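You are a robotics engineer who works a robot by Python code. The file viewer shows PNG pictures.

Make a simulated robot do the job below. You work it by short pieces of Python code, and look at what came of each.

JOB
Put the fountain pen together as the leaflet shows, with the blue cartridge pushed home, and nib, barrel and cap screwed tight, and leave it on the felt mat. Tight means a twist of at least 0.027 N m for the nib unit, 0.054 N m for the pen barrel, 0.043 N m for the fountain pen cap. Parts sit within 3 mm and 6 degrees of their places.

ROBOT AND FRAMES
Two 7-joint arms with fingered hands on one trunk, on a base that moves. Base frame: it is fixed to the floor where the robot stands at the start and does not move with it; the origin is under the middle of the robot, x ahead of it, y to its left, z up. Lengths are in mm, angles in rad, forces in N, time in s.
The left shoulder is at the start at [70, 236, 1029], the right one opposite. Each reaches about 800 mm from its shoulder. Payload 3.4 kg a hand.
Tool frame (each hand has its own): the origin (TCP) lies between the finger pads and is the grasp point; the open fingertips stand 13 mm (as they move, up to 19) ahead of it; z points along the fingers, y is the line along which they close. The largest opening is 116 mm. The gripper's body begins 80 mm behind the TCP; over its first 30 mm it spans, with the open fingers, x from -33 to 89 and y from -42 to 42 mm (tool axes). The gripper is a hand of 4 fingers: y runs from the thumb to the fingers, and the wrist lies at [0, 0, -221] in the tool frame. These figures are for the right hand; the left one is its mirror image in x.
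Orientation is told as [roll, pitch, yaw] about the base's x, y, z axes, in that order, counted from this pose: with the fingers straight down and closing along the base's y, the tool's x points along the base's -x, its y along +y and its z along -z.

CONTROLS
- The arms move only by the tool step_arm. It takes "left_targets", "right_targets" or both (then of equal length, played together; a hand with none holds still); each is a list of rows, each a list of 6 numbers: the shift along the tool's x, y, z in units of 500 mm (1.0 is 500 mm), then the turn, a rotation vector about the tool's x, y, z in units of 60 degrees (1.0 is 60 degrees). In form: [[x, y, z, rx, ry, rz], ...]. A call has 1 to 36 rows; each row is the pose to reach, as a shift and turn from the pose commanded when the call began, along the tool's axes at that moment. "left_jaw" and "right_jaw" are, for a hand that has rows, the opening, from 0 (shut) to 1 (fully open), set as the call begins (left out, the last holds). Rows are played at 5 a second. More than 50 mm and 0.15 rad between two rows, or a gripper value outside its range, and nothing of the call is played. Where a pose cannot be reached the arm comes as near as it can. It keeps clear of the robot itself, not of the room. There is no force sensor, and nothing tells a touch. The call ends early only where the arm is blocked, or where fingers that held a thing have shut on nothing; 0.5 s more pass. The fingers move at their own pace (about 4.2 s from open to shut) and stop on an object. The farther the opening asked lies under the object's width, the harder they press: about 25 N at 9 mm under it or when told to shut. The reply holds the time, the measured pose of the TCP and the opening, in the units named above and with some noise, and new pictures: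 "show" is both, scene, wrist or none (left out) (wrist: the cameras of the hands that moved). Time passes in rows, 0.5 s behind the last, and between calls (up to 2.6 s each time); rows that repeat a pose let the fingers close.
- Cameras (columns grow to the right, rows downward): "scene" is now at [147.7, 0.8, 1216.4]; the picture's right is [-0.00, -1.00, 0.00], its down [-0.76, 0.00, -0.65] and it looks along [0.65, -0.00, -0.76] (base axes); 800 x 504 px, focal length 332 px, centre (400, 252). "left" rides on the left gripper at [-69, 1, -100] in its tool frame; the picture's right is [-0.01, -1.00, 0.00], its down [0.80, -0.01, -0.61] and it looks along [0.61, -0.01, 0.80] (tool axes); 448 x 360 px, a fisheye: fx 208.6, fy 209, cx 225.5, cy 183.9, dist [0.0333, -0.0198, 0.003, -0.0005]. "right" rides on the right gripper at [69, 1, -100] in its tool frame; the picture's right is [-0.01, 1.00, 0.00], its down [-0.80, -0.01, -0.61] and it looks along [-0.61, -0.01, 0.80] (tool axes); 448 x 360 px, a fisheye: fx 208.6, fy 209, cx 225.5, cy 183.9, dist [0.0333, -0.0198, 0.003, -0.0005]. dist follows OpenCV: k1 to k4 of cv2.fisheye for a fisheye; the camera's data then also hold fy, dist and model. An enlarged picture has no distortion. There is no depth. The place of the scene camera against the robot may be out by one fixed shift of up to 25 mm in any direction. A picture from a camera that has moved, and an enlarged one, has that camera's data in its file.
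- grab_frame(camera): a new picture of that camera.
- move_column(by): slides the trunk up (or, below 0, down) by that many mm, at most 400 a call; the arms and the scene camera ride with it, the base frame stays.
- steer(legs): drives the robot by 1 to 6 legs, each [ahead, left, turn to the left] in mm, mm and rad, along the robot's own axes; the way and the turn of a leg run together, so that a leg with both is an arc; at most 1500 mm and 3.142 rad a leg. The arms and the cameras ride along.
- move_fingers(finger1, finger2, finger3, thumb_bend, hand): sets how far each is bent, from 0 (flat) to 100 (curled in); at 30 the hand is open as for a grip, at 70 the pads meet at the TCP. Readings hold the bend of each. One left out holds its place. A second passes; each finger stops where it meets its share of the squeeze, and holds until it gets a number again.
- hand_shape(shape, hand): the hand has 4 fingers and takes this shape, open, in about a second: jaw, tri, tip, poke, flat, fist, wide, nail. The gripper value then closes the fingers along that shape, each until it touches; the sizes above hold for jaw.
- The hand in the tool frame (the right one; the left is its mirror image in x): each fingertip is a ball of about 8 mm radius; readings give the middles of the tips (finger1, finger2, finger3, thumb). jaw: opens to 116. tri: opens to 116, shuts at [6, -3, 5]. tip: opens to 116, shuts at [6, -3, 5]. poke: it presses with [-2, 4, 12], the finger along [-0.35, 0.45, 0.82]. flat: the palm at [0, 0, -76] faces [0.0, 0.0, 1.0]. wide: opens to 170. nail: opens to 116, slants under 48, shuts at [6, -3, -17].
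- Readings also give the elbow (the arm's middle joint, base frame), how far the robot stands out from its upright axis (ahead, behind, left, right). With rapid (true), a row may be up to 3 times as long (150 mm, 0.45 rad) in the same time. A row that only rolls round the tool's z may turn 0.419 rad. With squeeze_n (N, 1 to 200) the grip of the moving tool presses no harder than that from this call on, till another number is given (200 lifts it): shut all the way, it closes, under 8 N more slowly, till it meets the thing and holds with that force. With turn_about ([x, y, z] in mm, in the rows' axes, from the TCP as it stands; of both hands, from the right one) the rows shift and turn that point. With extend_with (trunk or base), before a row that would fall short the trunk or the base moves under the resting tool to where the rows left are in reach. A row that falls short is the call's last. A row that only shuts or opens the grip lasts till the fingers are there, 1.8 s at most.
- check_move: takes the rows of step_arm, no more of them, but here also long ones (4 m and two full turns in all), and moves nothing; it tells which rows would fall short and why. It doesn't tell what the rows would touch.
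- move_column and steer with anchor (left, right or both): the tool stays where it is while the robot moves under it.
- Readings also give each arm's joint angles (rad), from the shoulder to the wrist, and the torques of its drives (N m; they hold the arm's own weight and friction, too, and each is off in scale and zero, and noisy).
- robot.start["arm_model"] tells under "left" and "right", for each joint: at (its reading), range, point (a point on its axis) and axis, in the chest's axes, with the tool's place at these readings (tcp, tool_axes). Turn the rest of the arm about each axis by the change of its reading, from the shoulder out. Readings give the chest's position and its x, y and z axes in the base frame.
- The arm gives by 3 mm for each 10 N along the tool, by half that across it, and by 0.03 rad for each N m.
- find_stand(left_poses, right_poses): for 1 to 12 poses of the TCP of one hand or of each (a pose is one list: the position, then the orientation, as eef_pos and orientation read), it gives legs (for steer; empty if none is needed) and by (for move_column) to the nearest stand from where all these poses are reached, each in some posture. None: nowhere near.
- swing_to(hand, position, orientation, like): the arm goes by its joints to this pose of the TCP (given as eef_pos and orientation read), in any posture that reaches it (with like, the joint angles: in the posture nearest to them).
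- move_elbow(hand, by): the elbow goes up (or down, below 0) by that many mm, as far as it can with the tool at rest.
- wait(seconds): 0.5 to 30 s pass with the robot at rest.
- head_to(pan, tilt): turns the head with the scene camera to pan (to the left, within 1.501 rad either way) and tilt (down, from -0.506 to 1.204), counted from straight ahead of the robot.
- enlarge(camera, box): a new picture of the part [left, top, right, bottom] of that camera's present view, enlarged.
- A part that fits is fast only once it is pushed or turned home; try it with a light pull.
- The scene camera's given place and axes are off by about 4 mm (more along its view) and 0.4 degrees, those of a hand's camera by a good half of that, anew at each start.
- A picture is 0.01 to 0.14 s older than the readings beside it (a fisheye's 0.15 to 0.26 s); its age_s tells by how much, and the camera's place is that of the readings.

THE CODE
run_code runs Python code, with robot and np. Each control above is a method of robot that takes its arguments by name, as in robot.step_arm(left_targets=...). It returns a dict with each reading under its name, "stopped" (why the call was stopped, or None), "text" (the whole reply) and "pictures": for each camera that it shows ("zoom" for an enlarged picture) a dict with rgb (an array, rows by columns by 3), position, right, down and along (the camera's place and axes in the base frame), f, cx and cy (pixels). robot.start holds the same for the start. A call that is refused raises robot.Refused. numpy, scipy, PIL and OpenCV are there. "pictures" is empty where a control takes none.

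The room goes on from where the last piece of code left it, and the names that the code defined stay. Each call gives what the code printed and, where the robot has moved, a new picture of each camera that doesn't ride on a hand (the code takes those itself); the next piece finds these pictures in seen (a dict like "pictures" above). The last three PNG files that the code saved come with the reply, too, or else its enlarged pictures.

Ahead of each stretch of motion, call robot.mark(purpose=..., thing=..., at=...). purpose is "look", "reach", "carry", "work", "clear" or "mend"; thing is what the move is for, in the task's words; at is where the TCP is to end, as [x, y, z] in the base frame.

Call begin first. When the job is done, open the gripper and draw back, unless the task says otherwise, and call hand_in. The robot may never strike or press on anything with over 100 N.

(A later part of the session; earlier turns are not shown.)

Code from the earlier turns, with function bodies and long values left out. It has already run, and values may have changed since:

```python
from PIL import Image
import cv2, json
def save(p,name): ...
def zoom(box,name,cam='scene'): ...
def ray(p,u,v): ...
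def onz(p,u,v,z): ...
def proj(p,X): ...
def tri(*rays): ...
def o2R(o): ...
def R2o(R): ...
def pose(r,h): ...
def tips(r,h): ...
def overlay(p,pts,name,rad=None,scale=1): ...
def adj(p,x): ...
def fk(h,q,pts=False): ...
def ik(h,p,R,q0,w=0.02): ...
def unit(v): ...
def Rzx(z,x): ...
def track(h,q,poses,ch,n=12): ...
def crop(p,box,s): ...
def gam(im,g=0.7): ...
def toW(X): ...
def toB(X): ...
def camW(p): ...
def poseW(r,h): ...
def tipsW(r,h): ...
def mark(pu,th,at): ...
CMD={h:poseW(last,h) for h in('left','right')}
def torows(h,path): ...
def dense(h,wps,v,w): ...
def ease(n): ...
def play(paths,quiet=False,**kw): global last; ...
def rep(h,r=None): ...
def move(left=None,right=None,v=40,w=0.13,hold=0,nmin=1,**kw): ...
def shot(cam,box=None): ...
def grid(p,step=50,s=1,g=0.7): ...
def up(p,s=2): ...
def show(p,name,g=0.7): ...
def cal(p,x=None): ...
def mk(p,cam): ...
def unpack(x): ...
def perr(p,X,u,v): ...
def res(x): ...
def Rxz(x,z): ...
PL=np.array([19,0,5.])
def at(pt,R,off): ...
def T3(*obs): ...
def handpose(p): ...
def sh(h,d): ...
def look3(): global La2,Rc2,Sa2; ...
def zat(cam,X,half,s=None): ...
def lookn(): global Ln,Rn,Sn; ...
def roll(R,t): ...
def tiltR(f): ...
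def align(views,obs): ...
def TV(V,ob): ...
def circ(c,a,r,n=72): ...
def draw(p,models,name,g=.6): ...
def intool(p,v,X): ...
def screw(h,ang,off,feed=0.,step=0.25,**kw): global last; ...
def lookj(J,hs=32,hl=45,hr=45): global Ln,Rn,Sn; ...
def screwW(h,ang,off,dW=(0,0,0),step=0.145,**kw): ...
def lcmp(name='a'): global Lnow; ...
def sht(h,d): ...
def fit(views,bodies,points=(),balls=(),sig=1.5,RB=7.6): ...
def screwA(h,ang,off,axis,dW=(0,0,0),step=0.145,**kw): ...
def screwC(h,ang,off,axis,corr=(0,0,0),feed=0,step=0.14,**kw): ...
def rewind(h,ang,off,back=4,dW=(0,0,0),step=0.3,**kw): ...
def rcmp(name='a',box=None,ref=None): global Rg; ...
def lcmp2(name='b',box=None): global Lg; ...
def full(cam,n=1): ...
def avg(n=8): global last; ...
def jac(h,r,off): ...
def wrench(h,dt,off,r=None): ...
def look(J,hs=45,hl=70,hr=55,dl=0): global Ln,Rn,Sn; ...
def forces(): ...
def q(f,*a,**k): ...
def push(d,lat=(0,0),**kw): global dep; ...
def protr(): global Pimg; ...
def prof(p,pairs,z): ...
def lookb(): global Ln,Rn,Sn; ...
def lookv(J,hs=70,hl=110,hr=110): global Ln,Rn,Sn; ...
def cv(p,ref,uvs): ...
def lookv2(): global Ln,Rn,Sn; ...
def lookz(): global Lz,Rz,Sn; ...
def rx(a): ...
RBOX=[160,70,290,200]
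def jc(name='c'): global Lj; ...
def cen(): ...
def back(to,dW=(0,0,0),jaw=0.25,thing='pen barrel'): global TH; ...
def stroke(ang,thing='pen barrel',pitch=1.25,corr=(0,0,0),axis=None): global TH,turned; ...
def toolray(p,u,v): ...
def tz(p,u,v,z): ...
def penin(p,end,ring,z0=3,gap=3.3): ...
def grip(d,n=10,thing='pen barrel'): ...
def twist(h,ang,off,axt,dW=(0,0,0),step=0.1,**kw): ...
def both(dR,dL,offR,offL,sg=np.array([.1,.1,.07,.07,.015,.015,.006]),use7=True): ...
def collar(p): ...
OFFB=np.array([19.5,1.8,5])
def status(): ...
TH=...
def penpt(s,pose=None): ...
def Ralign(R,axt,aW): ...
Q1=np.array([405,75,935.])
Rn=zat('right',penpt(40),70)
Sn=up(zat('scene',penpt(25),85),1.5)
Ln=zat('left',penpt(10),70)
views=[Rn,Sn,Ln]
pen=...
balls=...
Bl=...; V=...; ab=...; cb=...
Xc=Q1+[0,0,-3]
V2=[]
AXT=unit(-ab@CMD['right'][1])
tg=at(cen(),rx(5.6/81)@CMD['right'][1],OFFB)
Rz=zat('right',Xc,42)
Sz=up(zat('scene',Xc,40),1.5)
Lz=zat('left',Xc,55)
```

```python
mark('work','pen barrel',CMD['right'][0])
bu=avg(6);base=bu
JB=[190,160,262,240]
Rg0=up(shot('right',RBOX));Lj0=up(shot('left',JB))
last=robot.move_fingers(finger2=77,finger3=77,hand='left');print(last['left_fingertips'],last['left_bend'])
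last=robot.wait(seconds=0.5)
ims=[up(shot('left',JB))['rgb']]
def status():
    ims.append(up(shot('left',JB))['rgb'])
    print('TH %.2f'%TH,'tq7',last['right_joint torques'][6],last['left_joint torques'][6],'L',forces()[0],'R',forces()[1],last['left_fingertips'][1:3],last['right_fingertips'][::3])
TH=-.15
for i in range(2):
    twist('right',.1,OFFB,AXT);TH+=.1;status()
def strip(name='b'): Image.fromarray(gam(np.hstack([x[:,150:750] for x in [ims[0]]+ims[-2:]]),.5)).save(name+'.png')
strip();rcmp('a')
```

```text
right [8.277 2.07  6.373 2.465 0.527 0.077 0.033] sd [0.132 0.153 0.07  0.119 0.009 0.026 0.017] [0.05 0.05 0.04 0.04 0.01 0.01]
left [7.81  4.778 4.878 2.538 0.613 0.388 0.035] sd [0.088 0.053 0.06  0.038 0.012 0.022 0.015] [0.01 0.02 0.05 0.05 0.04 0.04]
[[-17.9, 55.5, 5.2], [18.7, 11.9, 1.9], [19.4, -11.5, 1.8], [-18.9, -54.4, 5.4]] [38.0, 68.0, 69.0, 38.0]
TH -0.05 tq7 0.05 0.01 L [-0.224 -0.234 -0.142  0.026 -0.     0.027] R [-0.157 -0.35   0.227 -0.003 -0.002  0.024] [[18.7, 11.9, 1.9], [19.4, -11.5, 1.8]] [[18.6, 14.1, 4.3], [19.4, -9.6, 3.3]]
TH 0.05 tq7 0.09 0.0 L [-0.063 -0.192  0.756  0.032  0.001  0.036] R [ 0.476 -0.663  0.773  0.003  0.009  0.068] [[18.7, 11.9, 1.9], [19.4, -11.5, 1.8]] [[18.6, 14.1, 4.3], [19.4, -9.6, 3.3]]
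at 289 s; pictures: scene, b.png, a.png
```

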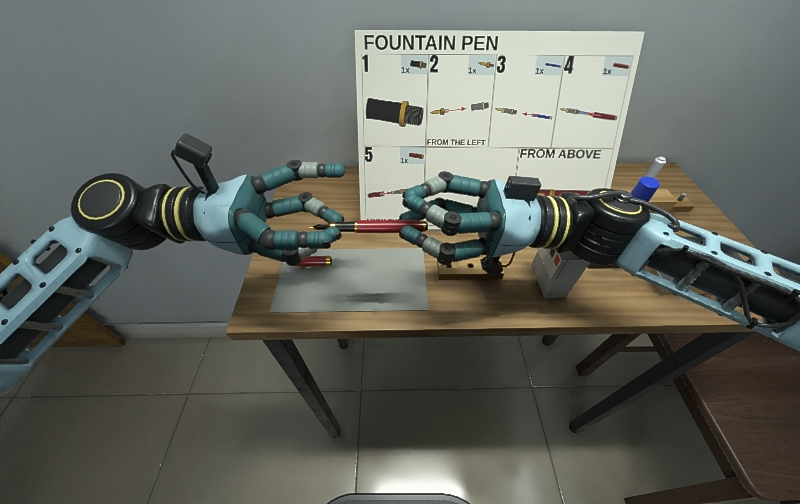

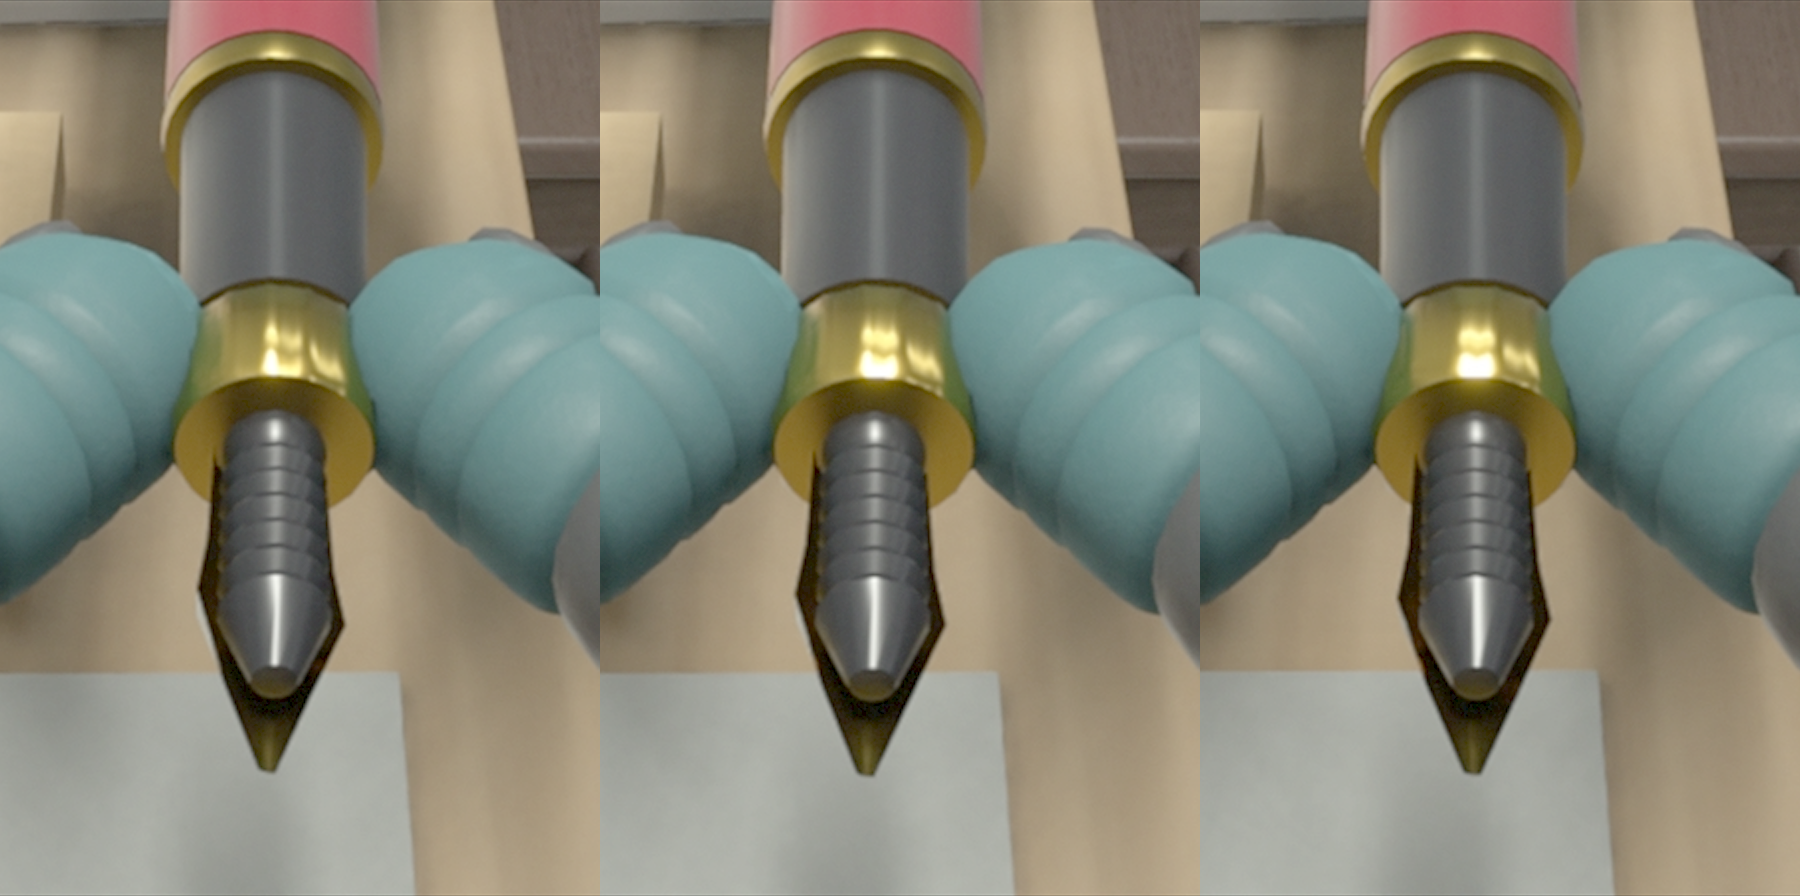

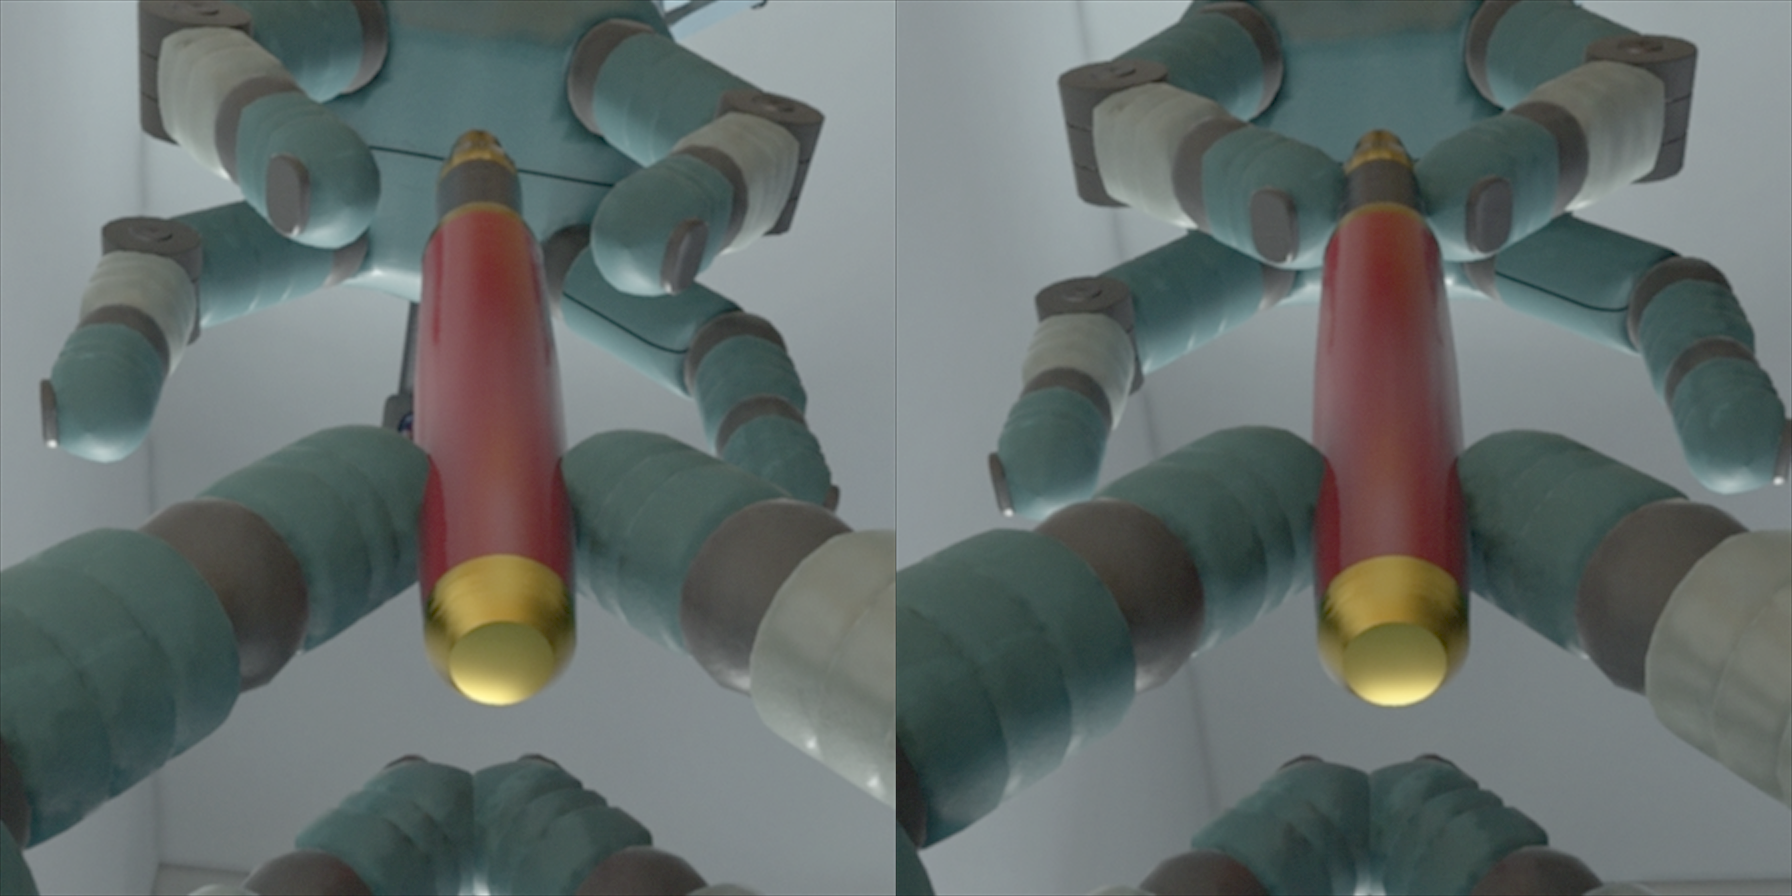

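```python
for i in range(2):
    twist('right',.1,OFFB,AXT);TH+=.1;status()
b1=avg(6)
both(b1['right']-bu['right'],b1['left']-bu['left'],OFFB,PL)
print(wrench('left',b1['left']-bu['left'],PL))
ims.append(up(shot('left',JB))['rgb'])
strip();rcmp('a')
```

```text
TH 0.15 tq7 0.09 -0.01 L [-0.113  0.128  0.473  0.036 -0.001  0.04 ] R [-0.07  -0.183  0.325  0.001 -0.001  0.06 ] [[18.7, 11.9, 1.9], [19.4, -11.5, 1.8]] [[18.6, 14.1, 4.3], [19.4, -9.6, 3.3]]
TH 0.25 tq7 0.07 -0.03 L [ 0.155  0.303  1.074  0.065 -0.002  0.055] R [-0.051  0.09   0.287  0.003  0.     0.035] [[18.7, 11.9, 1.9], [19.4, -11.5, 1.8]] [[18.6, 14.1, 4.3], [19.4, -9.6, 3.3]]
right [8.268 1.883 6.393 2.425 0.545 0.108 0.053] sd [0.229 0.291 0.098 0.194 0.017 0.021 0.012] [0.07 0.04 0.04 0.05 0.07 0.05]
left [7.76  4.635 4.845 2.6   0.61  0.387 0.003] sd [0.077 0.188 0.085 0.081 0.017 0.011 0.02 ] [-0.03  0.01  0.02  0.   -0.01  0.03]
w [-0.027 -0.01   0.221  0.008 -0.016  0.023] sd [0.038 0.051 0.166 0.014 0.011 0.004] res [-0.2  0.9 -0.8  1.6  0.4 -0.6  1.   0.7  0.9  0.1 -0.   0.1 -0.1  1.2]
(array([-0.009,  0.118,  0.407,  0.026, -0.001,  0.027]), array([0.27 , 0.458, 0.889, 0.095, 0.03 , 0.011]))
at 293 s; pictures: scene, b.png, a.png
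```

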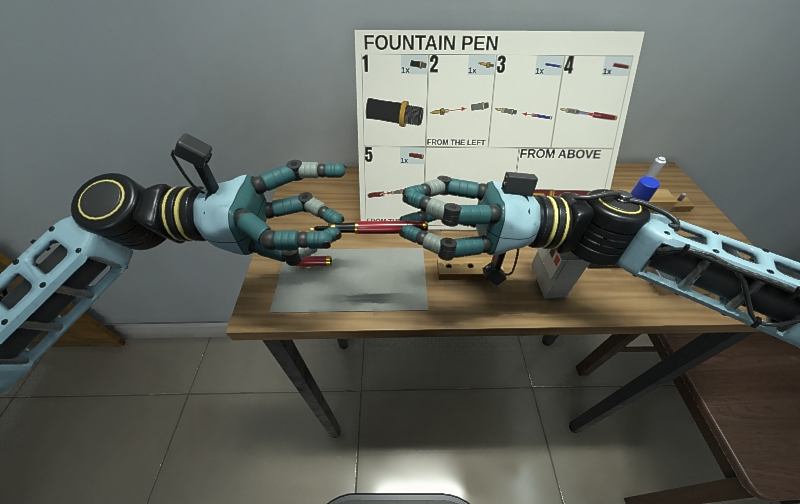

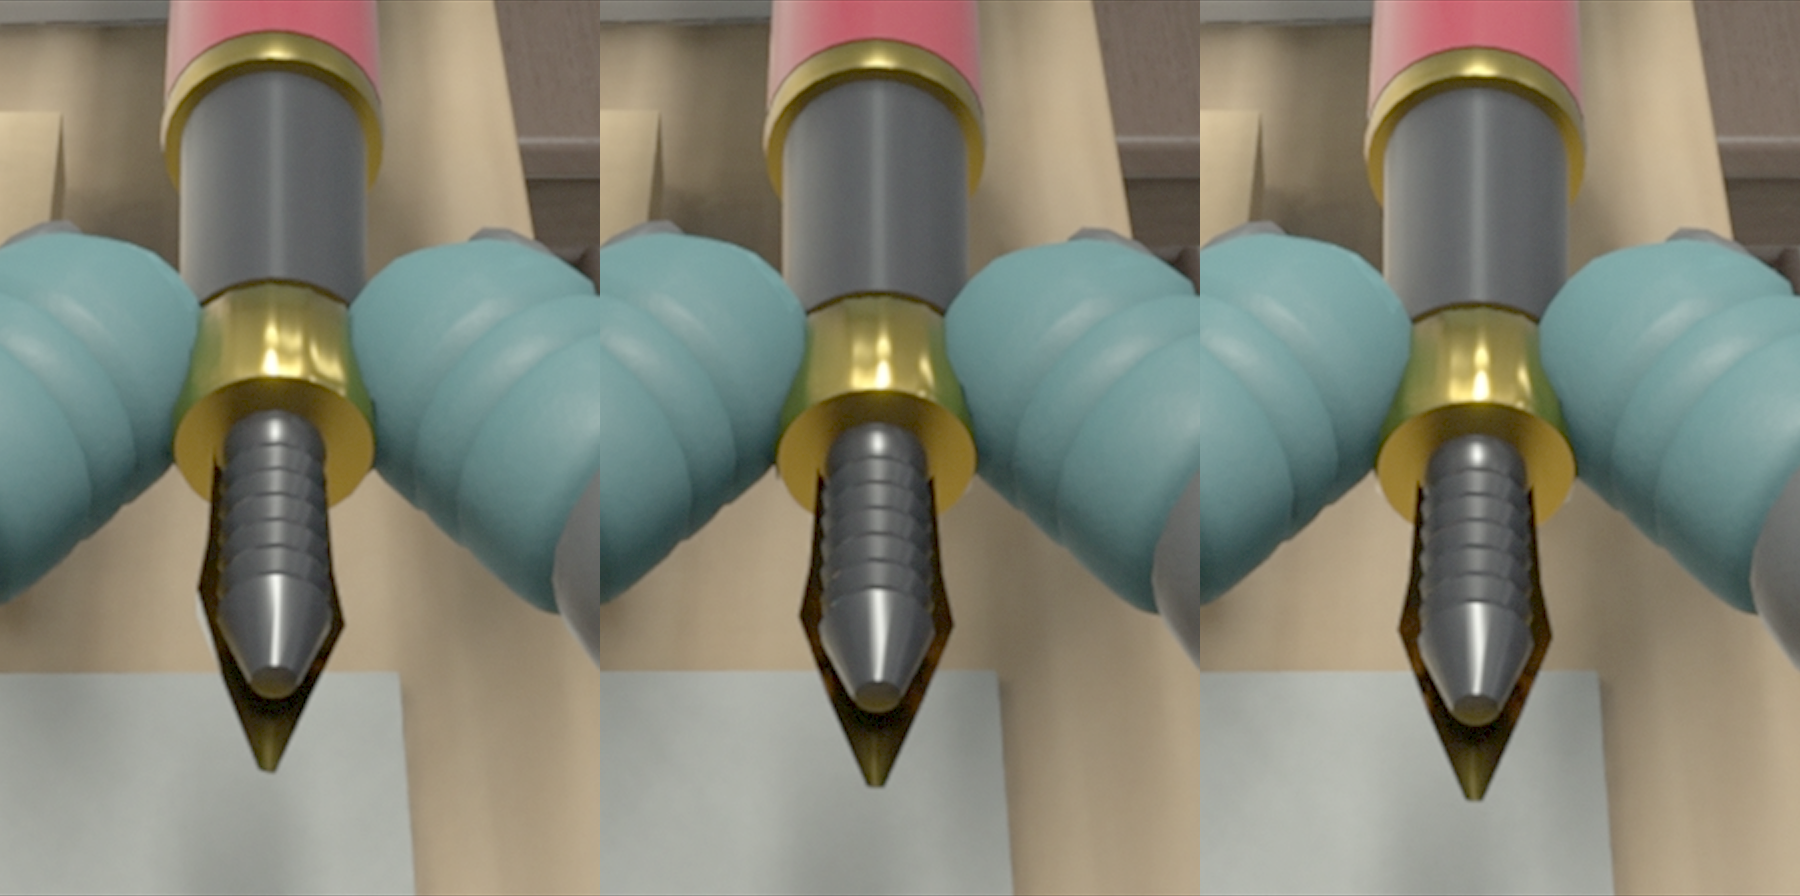

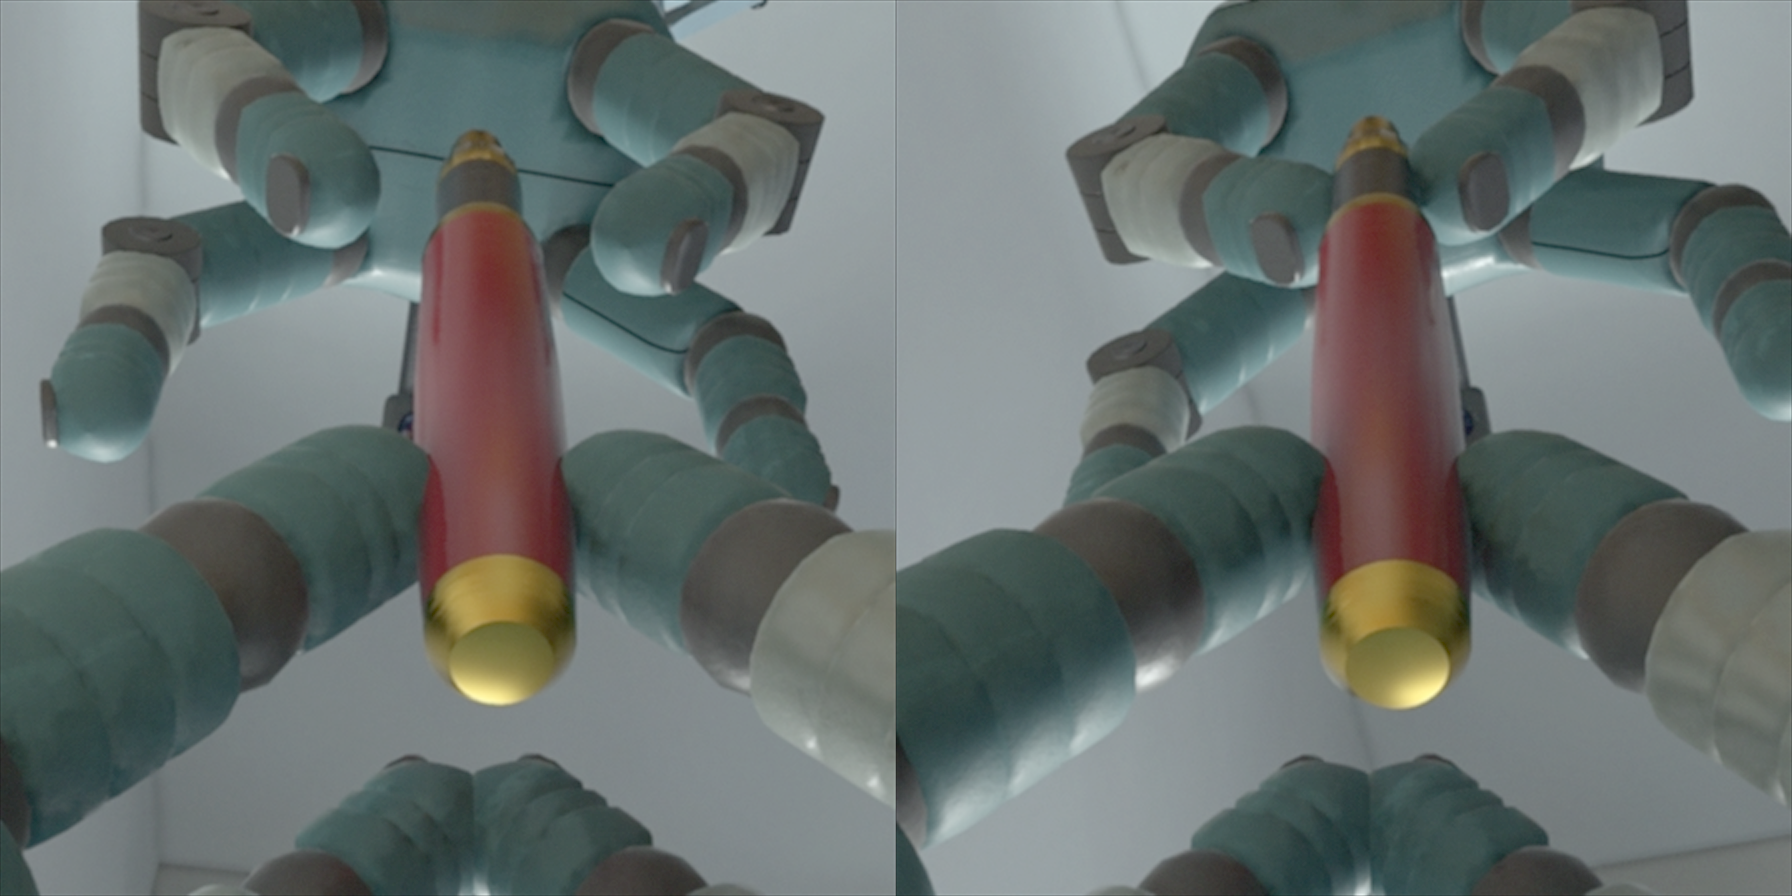

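```python
mark('mend','pen barrel',CMD['left'][0])
ref_f=ims[0]
q(move,left=[CMD['left']],left_jaw=0.24,squeeze_n=200);print(last['left_shape'],last['left_fingertips'])
Rz=zat('right',Xc,42);Sz=up(zat('scene',Xc,40),1.5);Lz=zat('left',Xc,55)
show(Rz,'a',.55);show(Sz,'b',.55);jc('c')
```

```text
tip [[-18.8, 24.0, 4.2], [19.4, 18.6, 4.2], [19.2, -19.4, 3.9], [-19.3, -23.2, 4.8]]
at 295 s; pictures: scene, a.png, b.png, c.png
```

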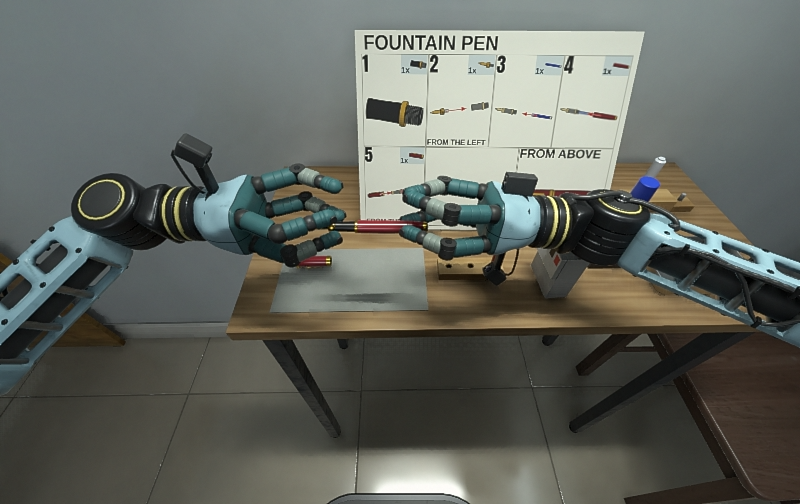

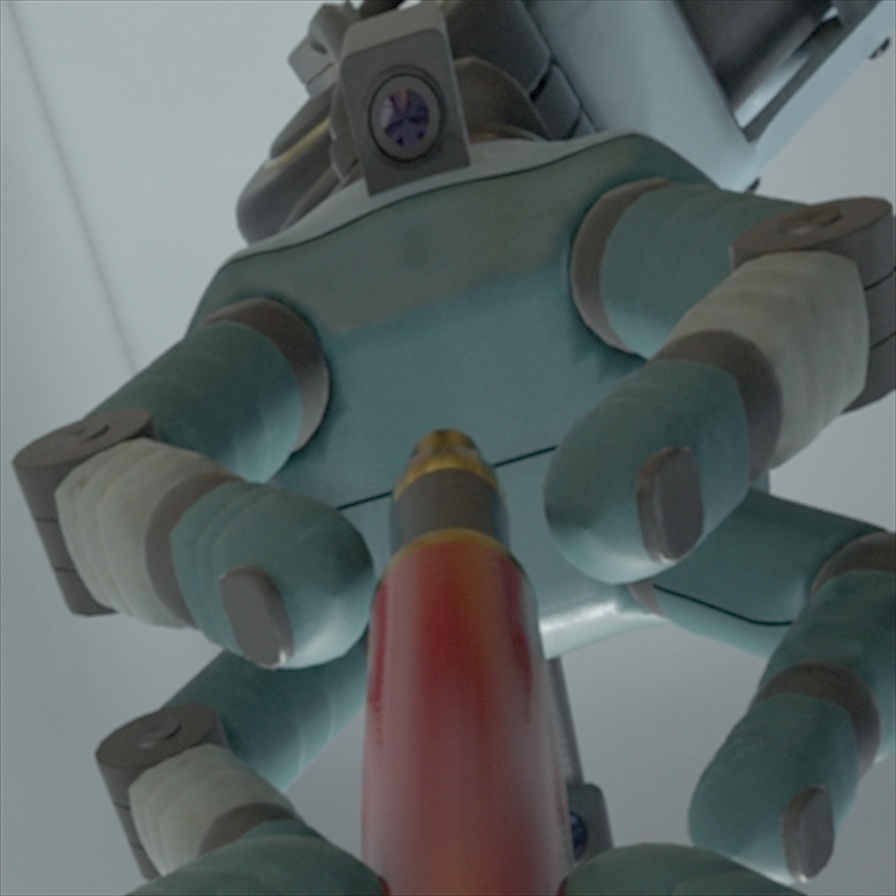

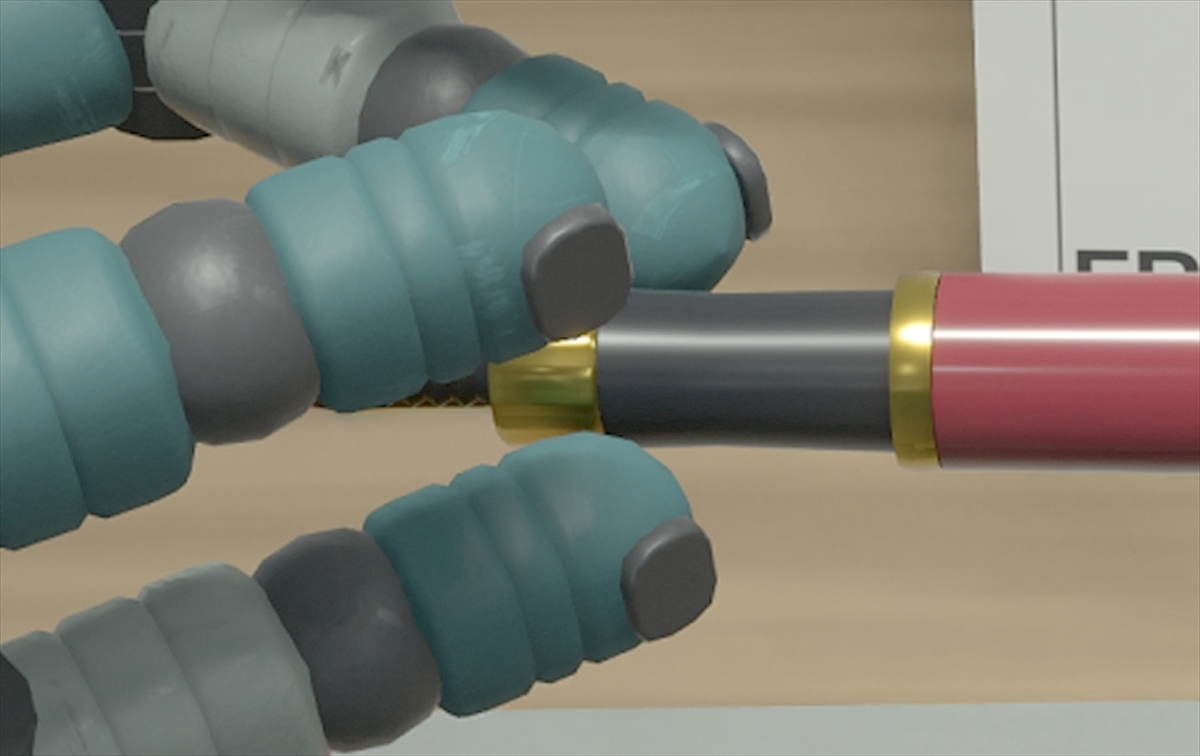

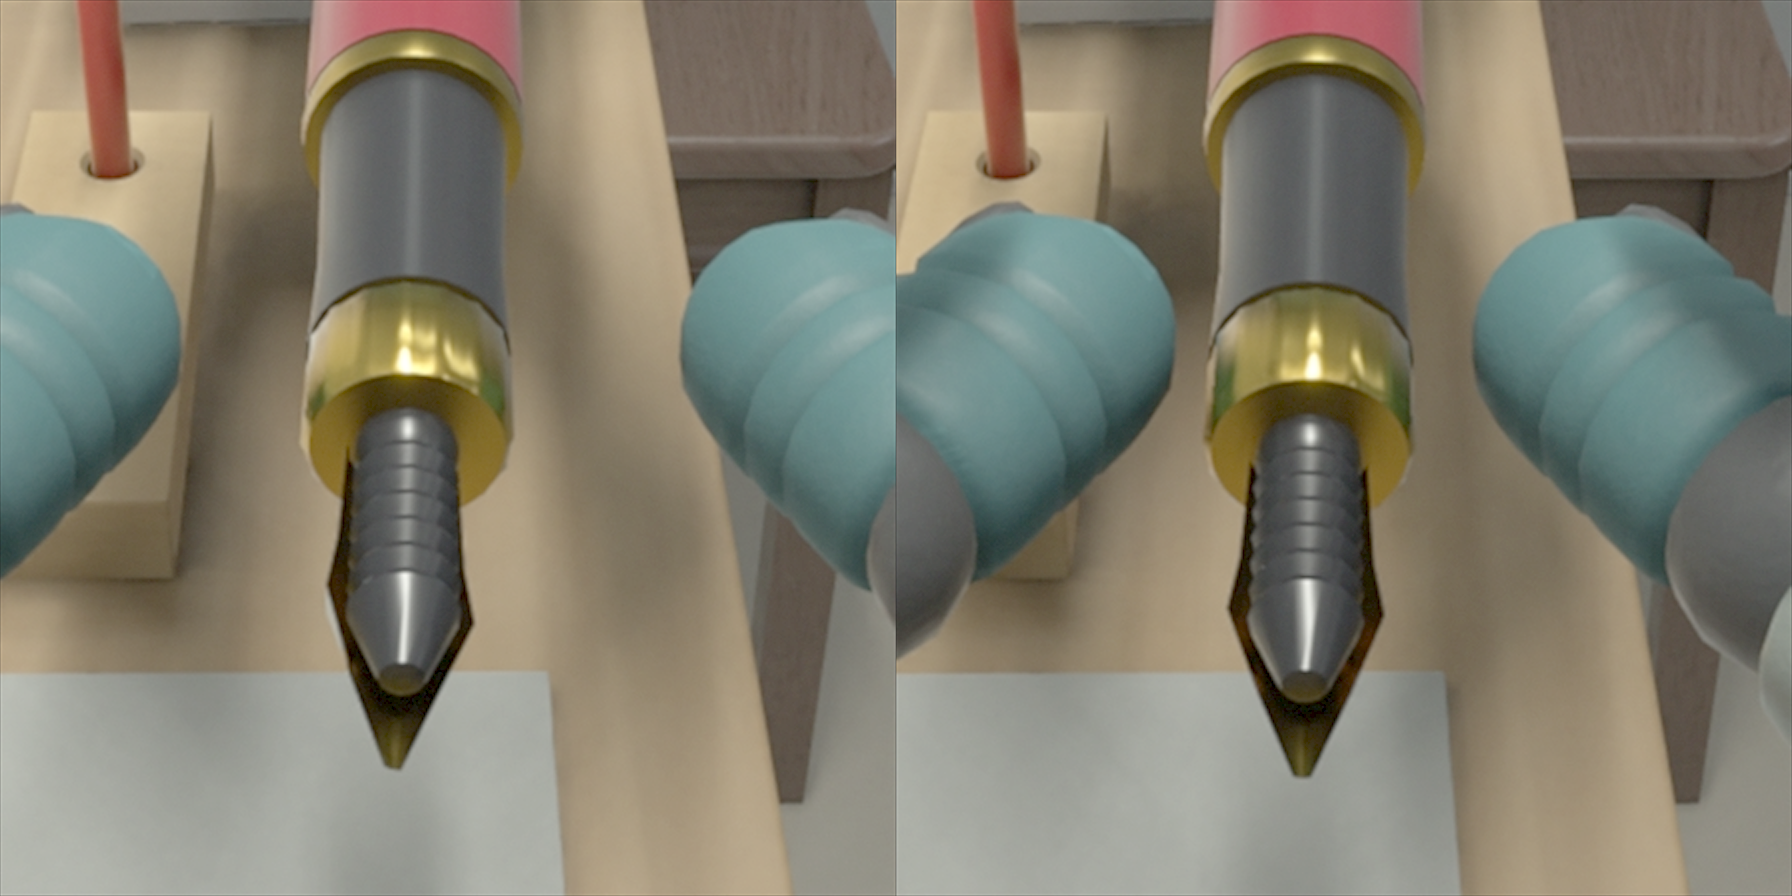

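```python
tg=sht('left',[1.0,.6,0]);mark('work','pen barrel',tg[0])
q(move,left=[tg],hold=1)
jc('c')
```

```text
at 295 s; pictures: scene, c.png
```

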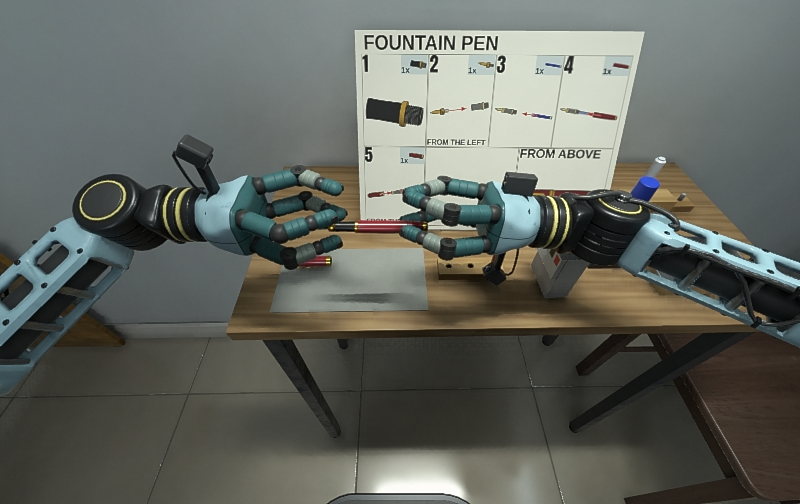

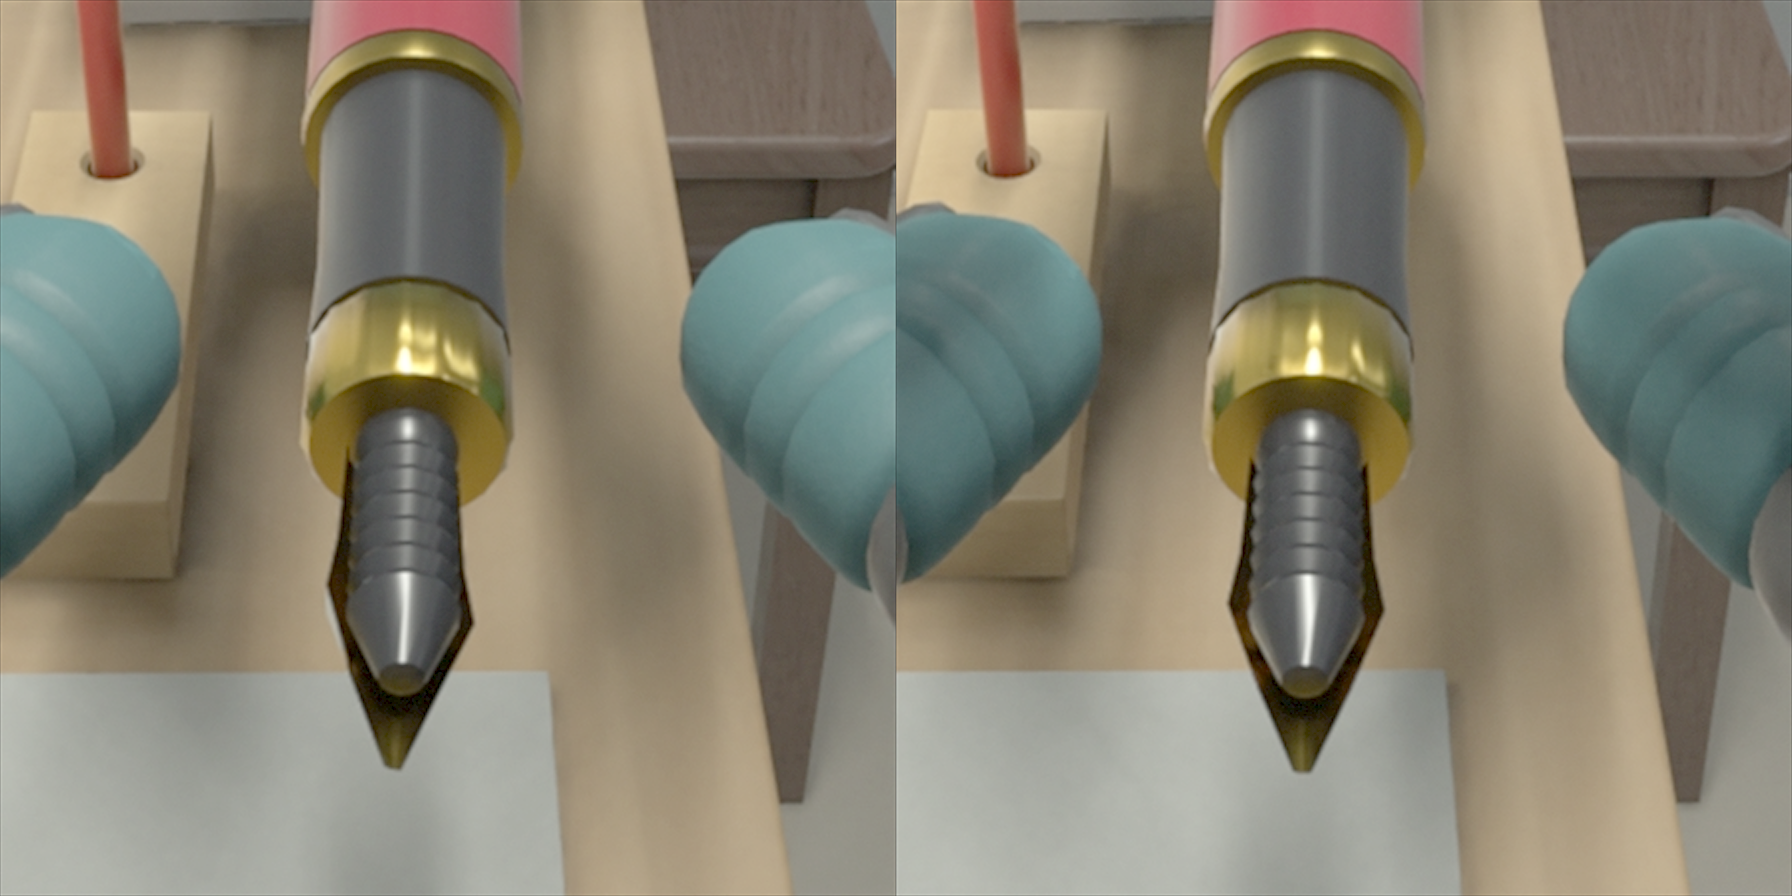

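```python
q(move,left=[sht('left',[.6,0,0])],hold=7,left_jaw=0)
print(last['left_fingertips'],last['left_bend'])
b0=avg(4);print(last['left_fingertips'],last['left_bend'])
ims=[up(shot('left',JB))['rgb']]
Image.fromarray(gam(np.hstack([ref_f,ims[0]]),.5)).save('b.png')
```

```text
[[-19.3, 7.7, 4.2], [18.8, 13.5, 4.4], [19.9, -9.3, 4.4], [-19.3, -6.3, 4.1]] [71.0, 67.0, 69.0, 71.0]
right [8.227 1.895 6.465 2.295 0.5   0.12  0.028] sd [0.066 0.08  0.027 0.039 0.012 0.014 0.011] [0.04 0.01 0.03 0.03]
left [7.83  4.713 4.912 2.525 0.615 0.39  0.033] sd [0.103 0.078 0.036 0.09  0.018 0.019 0.008] [0.04 0.04 0.02 0.03]
[[-19.3, 7.7, 4.2], [18.8, 13.5, 4.4], [19.9, -9.3, 4.4], [-19.3, -6.3, 4.1]] [71.0, 67.0, 69.0, 71.0]
at 300 s; pictures: scene, b.png
```

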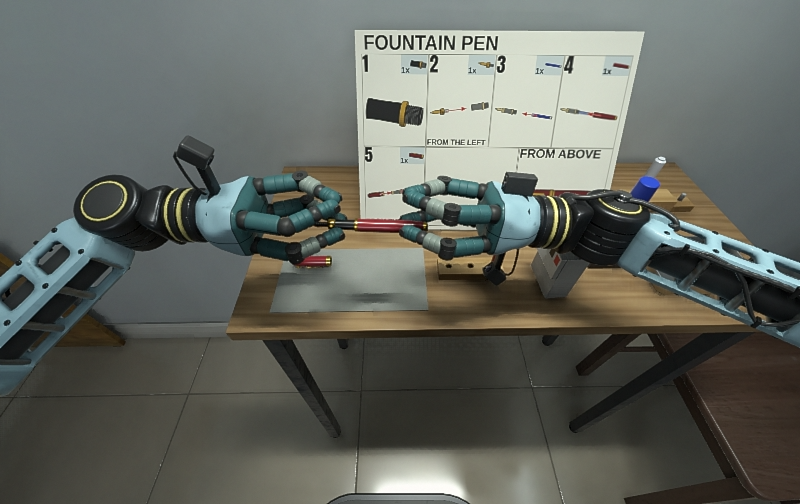

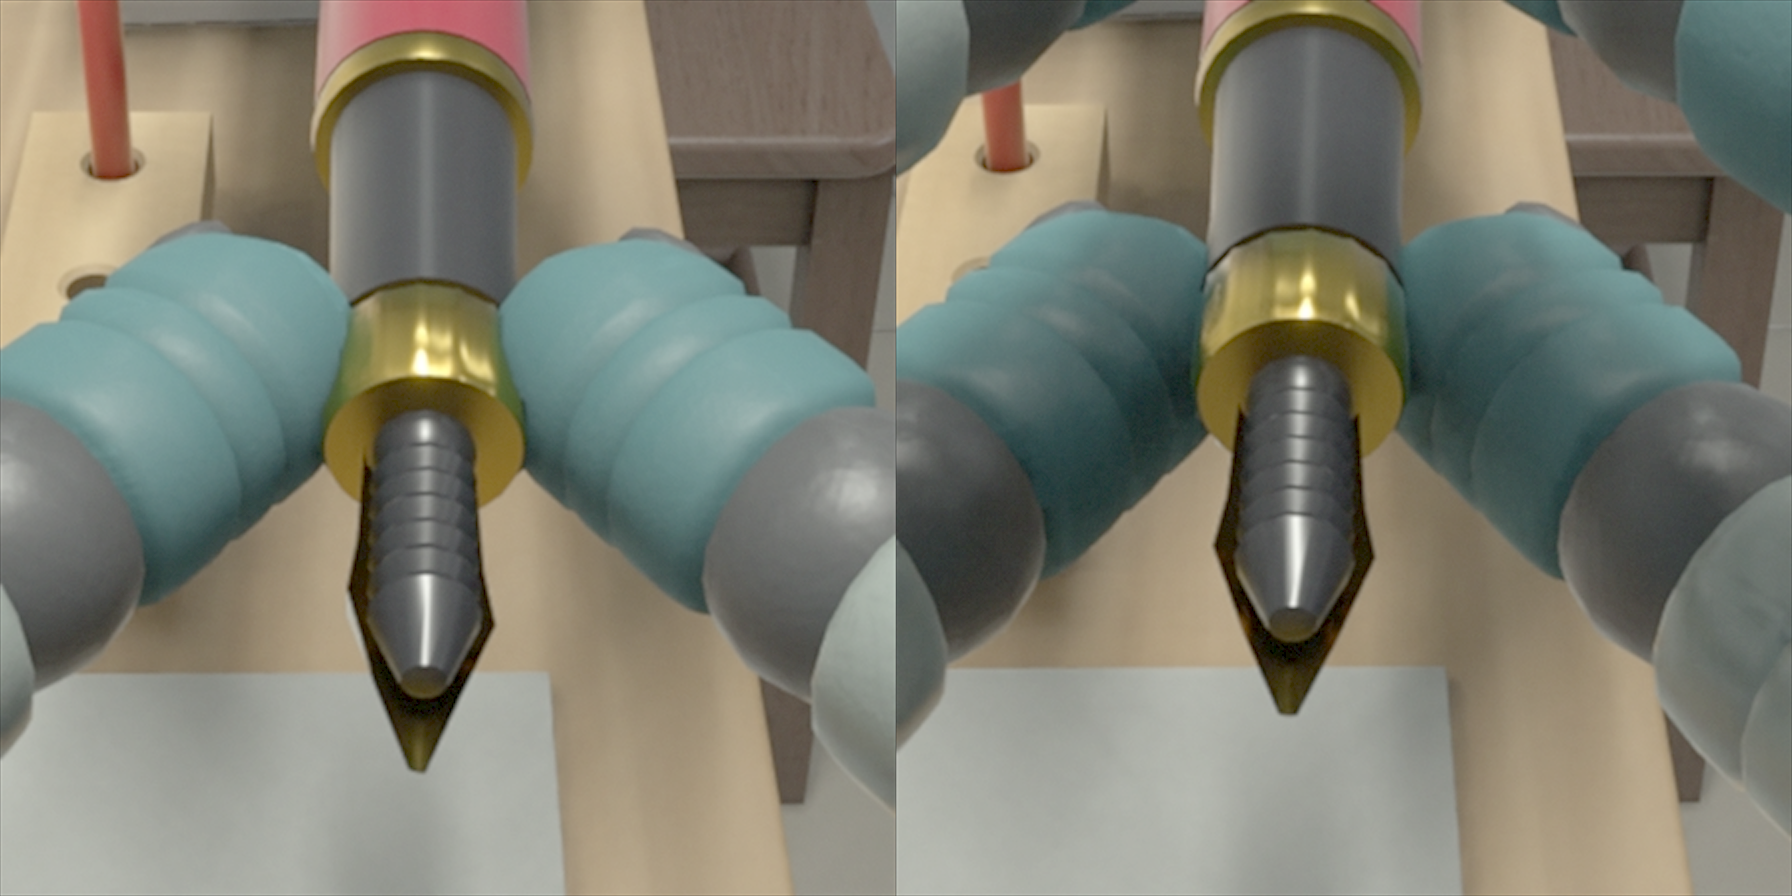

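```python
tg=sht('left',[-1.2,0,0]);mark('mend','pen barrel',tg[0])
q(move,left=[tg],hold=4,left_jaw=0.2)
jc('c')
```

```text
at 301 s; pictures: scene, c.png
```

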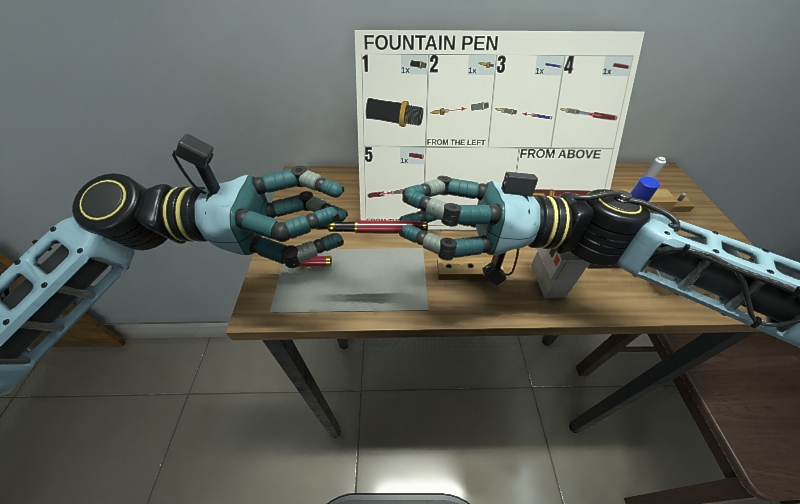

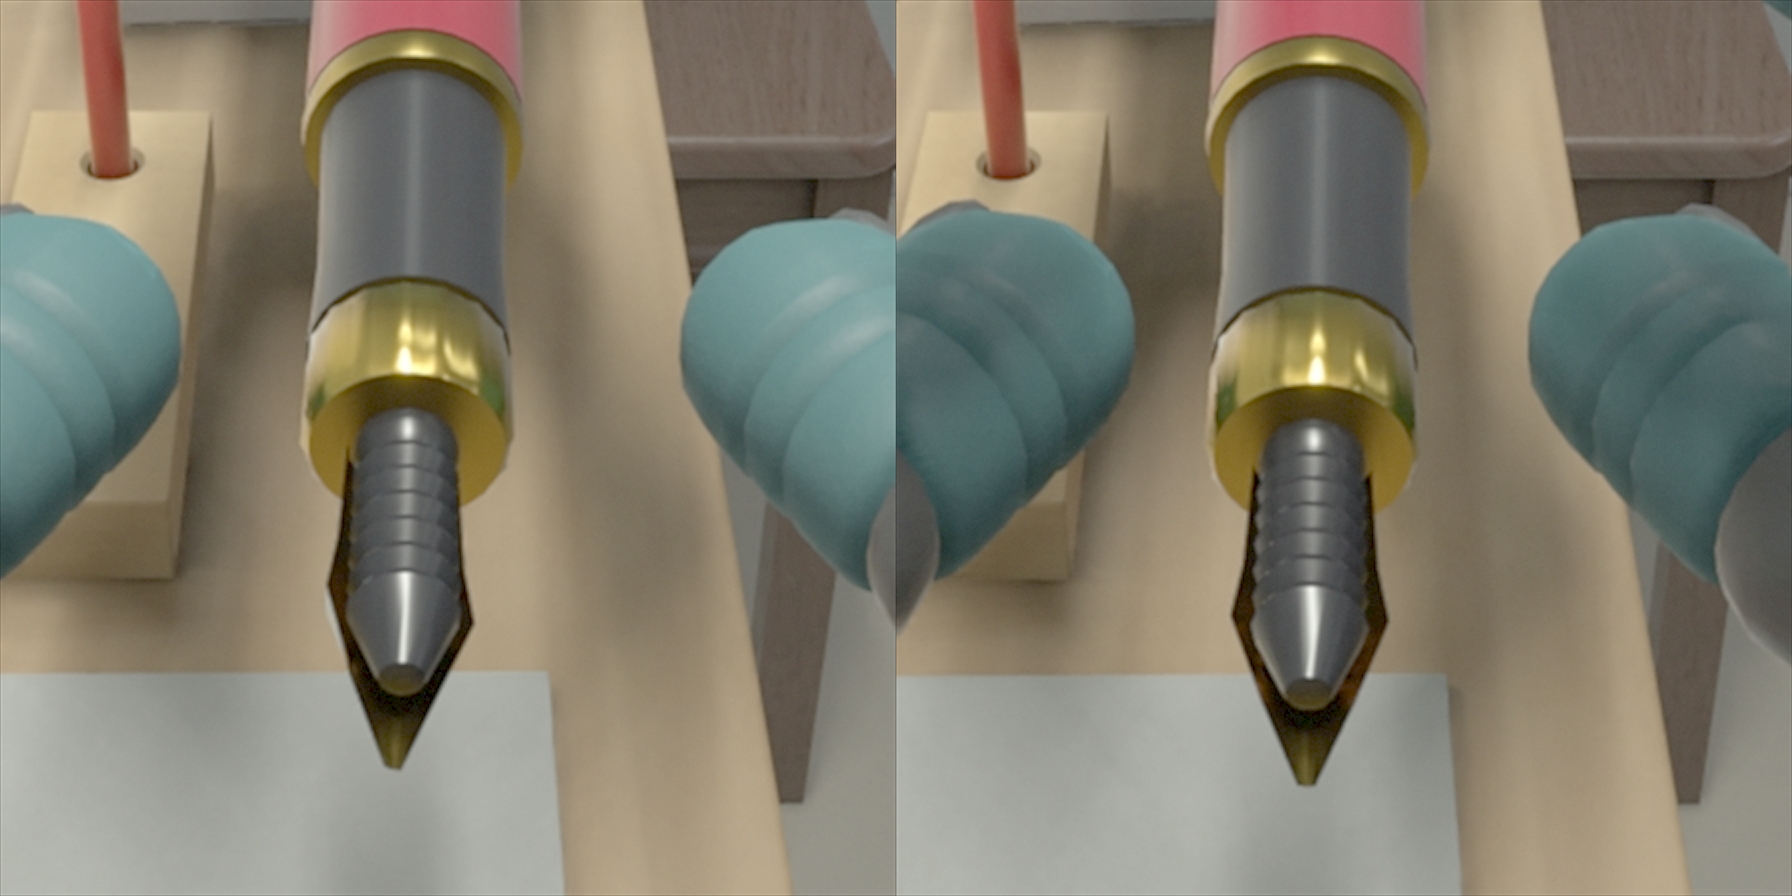

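```python
def dv(img,ref=Lj0['rgb']):
    T=ref[255:470,355:465];m=cv2.matchTemplate(img[155:570,305:515],T,cv2.TM_CCOEFF_NORMED);j=np.unravel_index(m.argmax(),m.shape);return j[1]-50,j[0]-100
print(dv(Lj['rgb']))
q(move,left=[sht('left',[.55,0,0])],hold=2);print(dv(up(shot('left',JB))['rgb']))
mark('work','pen barrel',CMD['left'][0])
q(move,left=[CMD['left']],left_jaw=0);print(last['left_fingertips'])
last=robot.wait(seconds=0.5);print(last['left_fingertips'])
ims=[up(shot('left',JB))['rgb']];d_=dv(ims[0]);print(d_)
Image.fromarray(gam(np.hstack([ref_f,ims[0]]),.5)).save('a.png')
if abs(d_[1])<=9:
    base={h:(bu[h]*6+b0[h]*4)/10 for h in bu}
    mark('work','pen barrel',CMD['right'][0])
    twist('right',.29,OFFB,AXT,step=.3,rapid=True);TH+=.29;status()
    last=robot.wait(seconds=0.5);status();print(dv(ims[-2]),dv(ims[-1]));strip()
```

```text
(np.int64(14), np.int64(11))
(np.int64(3), np.int64(-22))
[[-19.6, 6.0, 4.0], [19.4, 7.2, 3.1], [19.1, -4.5, 3.2], [-19.0, -5.5, 3.4]]
[[-19.3, 6.6, 3.6], [19.1, 9.4, 4.0], [18.9, -6.3, 4.8], [-18.8, -7.0, 4.2]]
(np.int64(50), np.int64(-100))
at 304 s; pictures: scene, a.png
```

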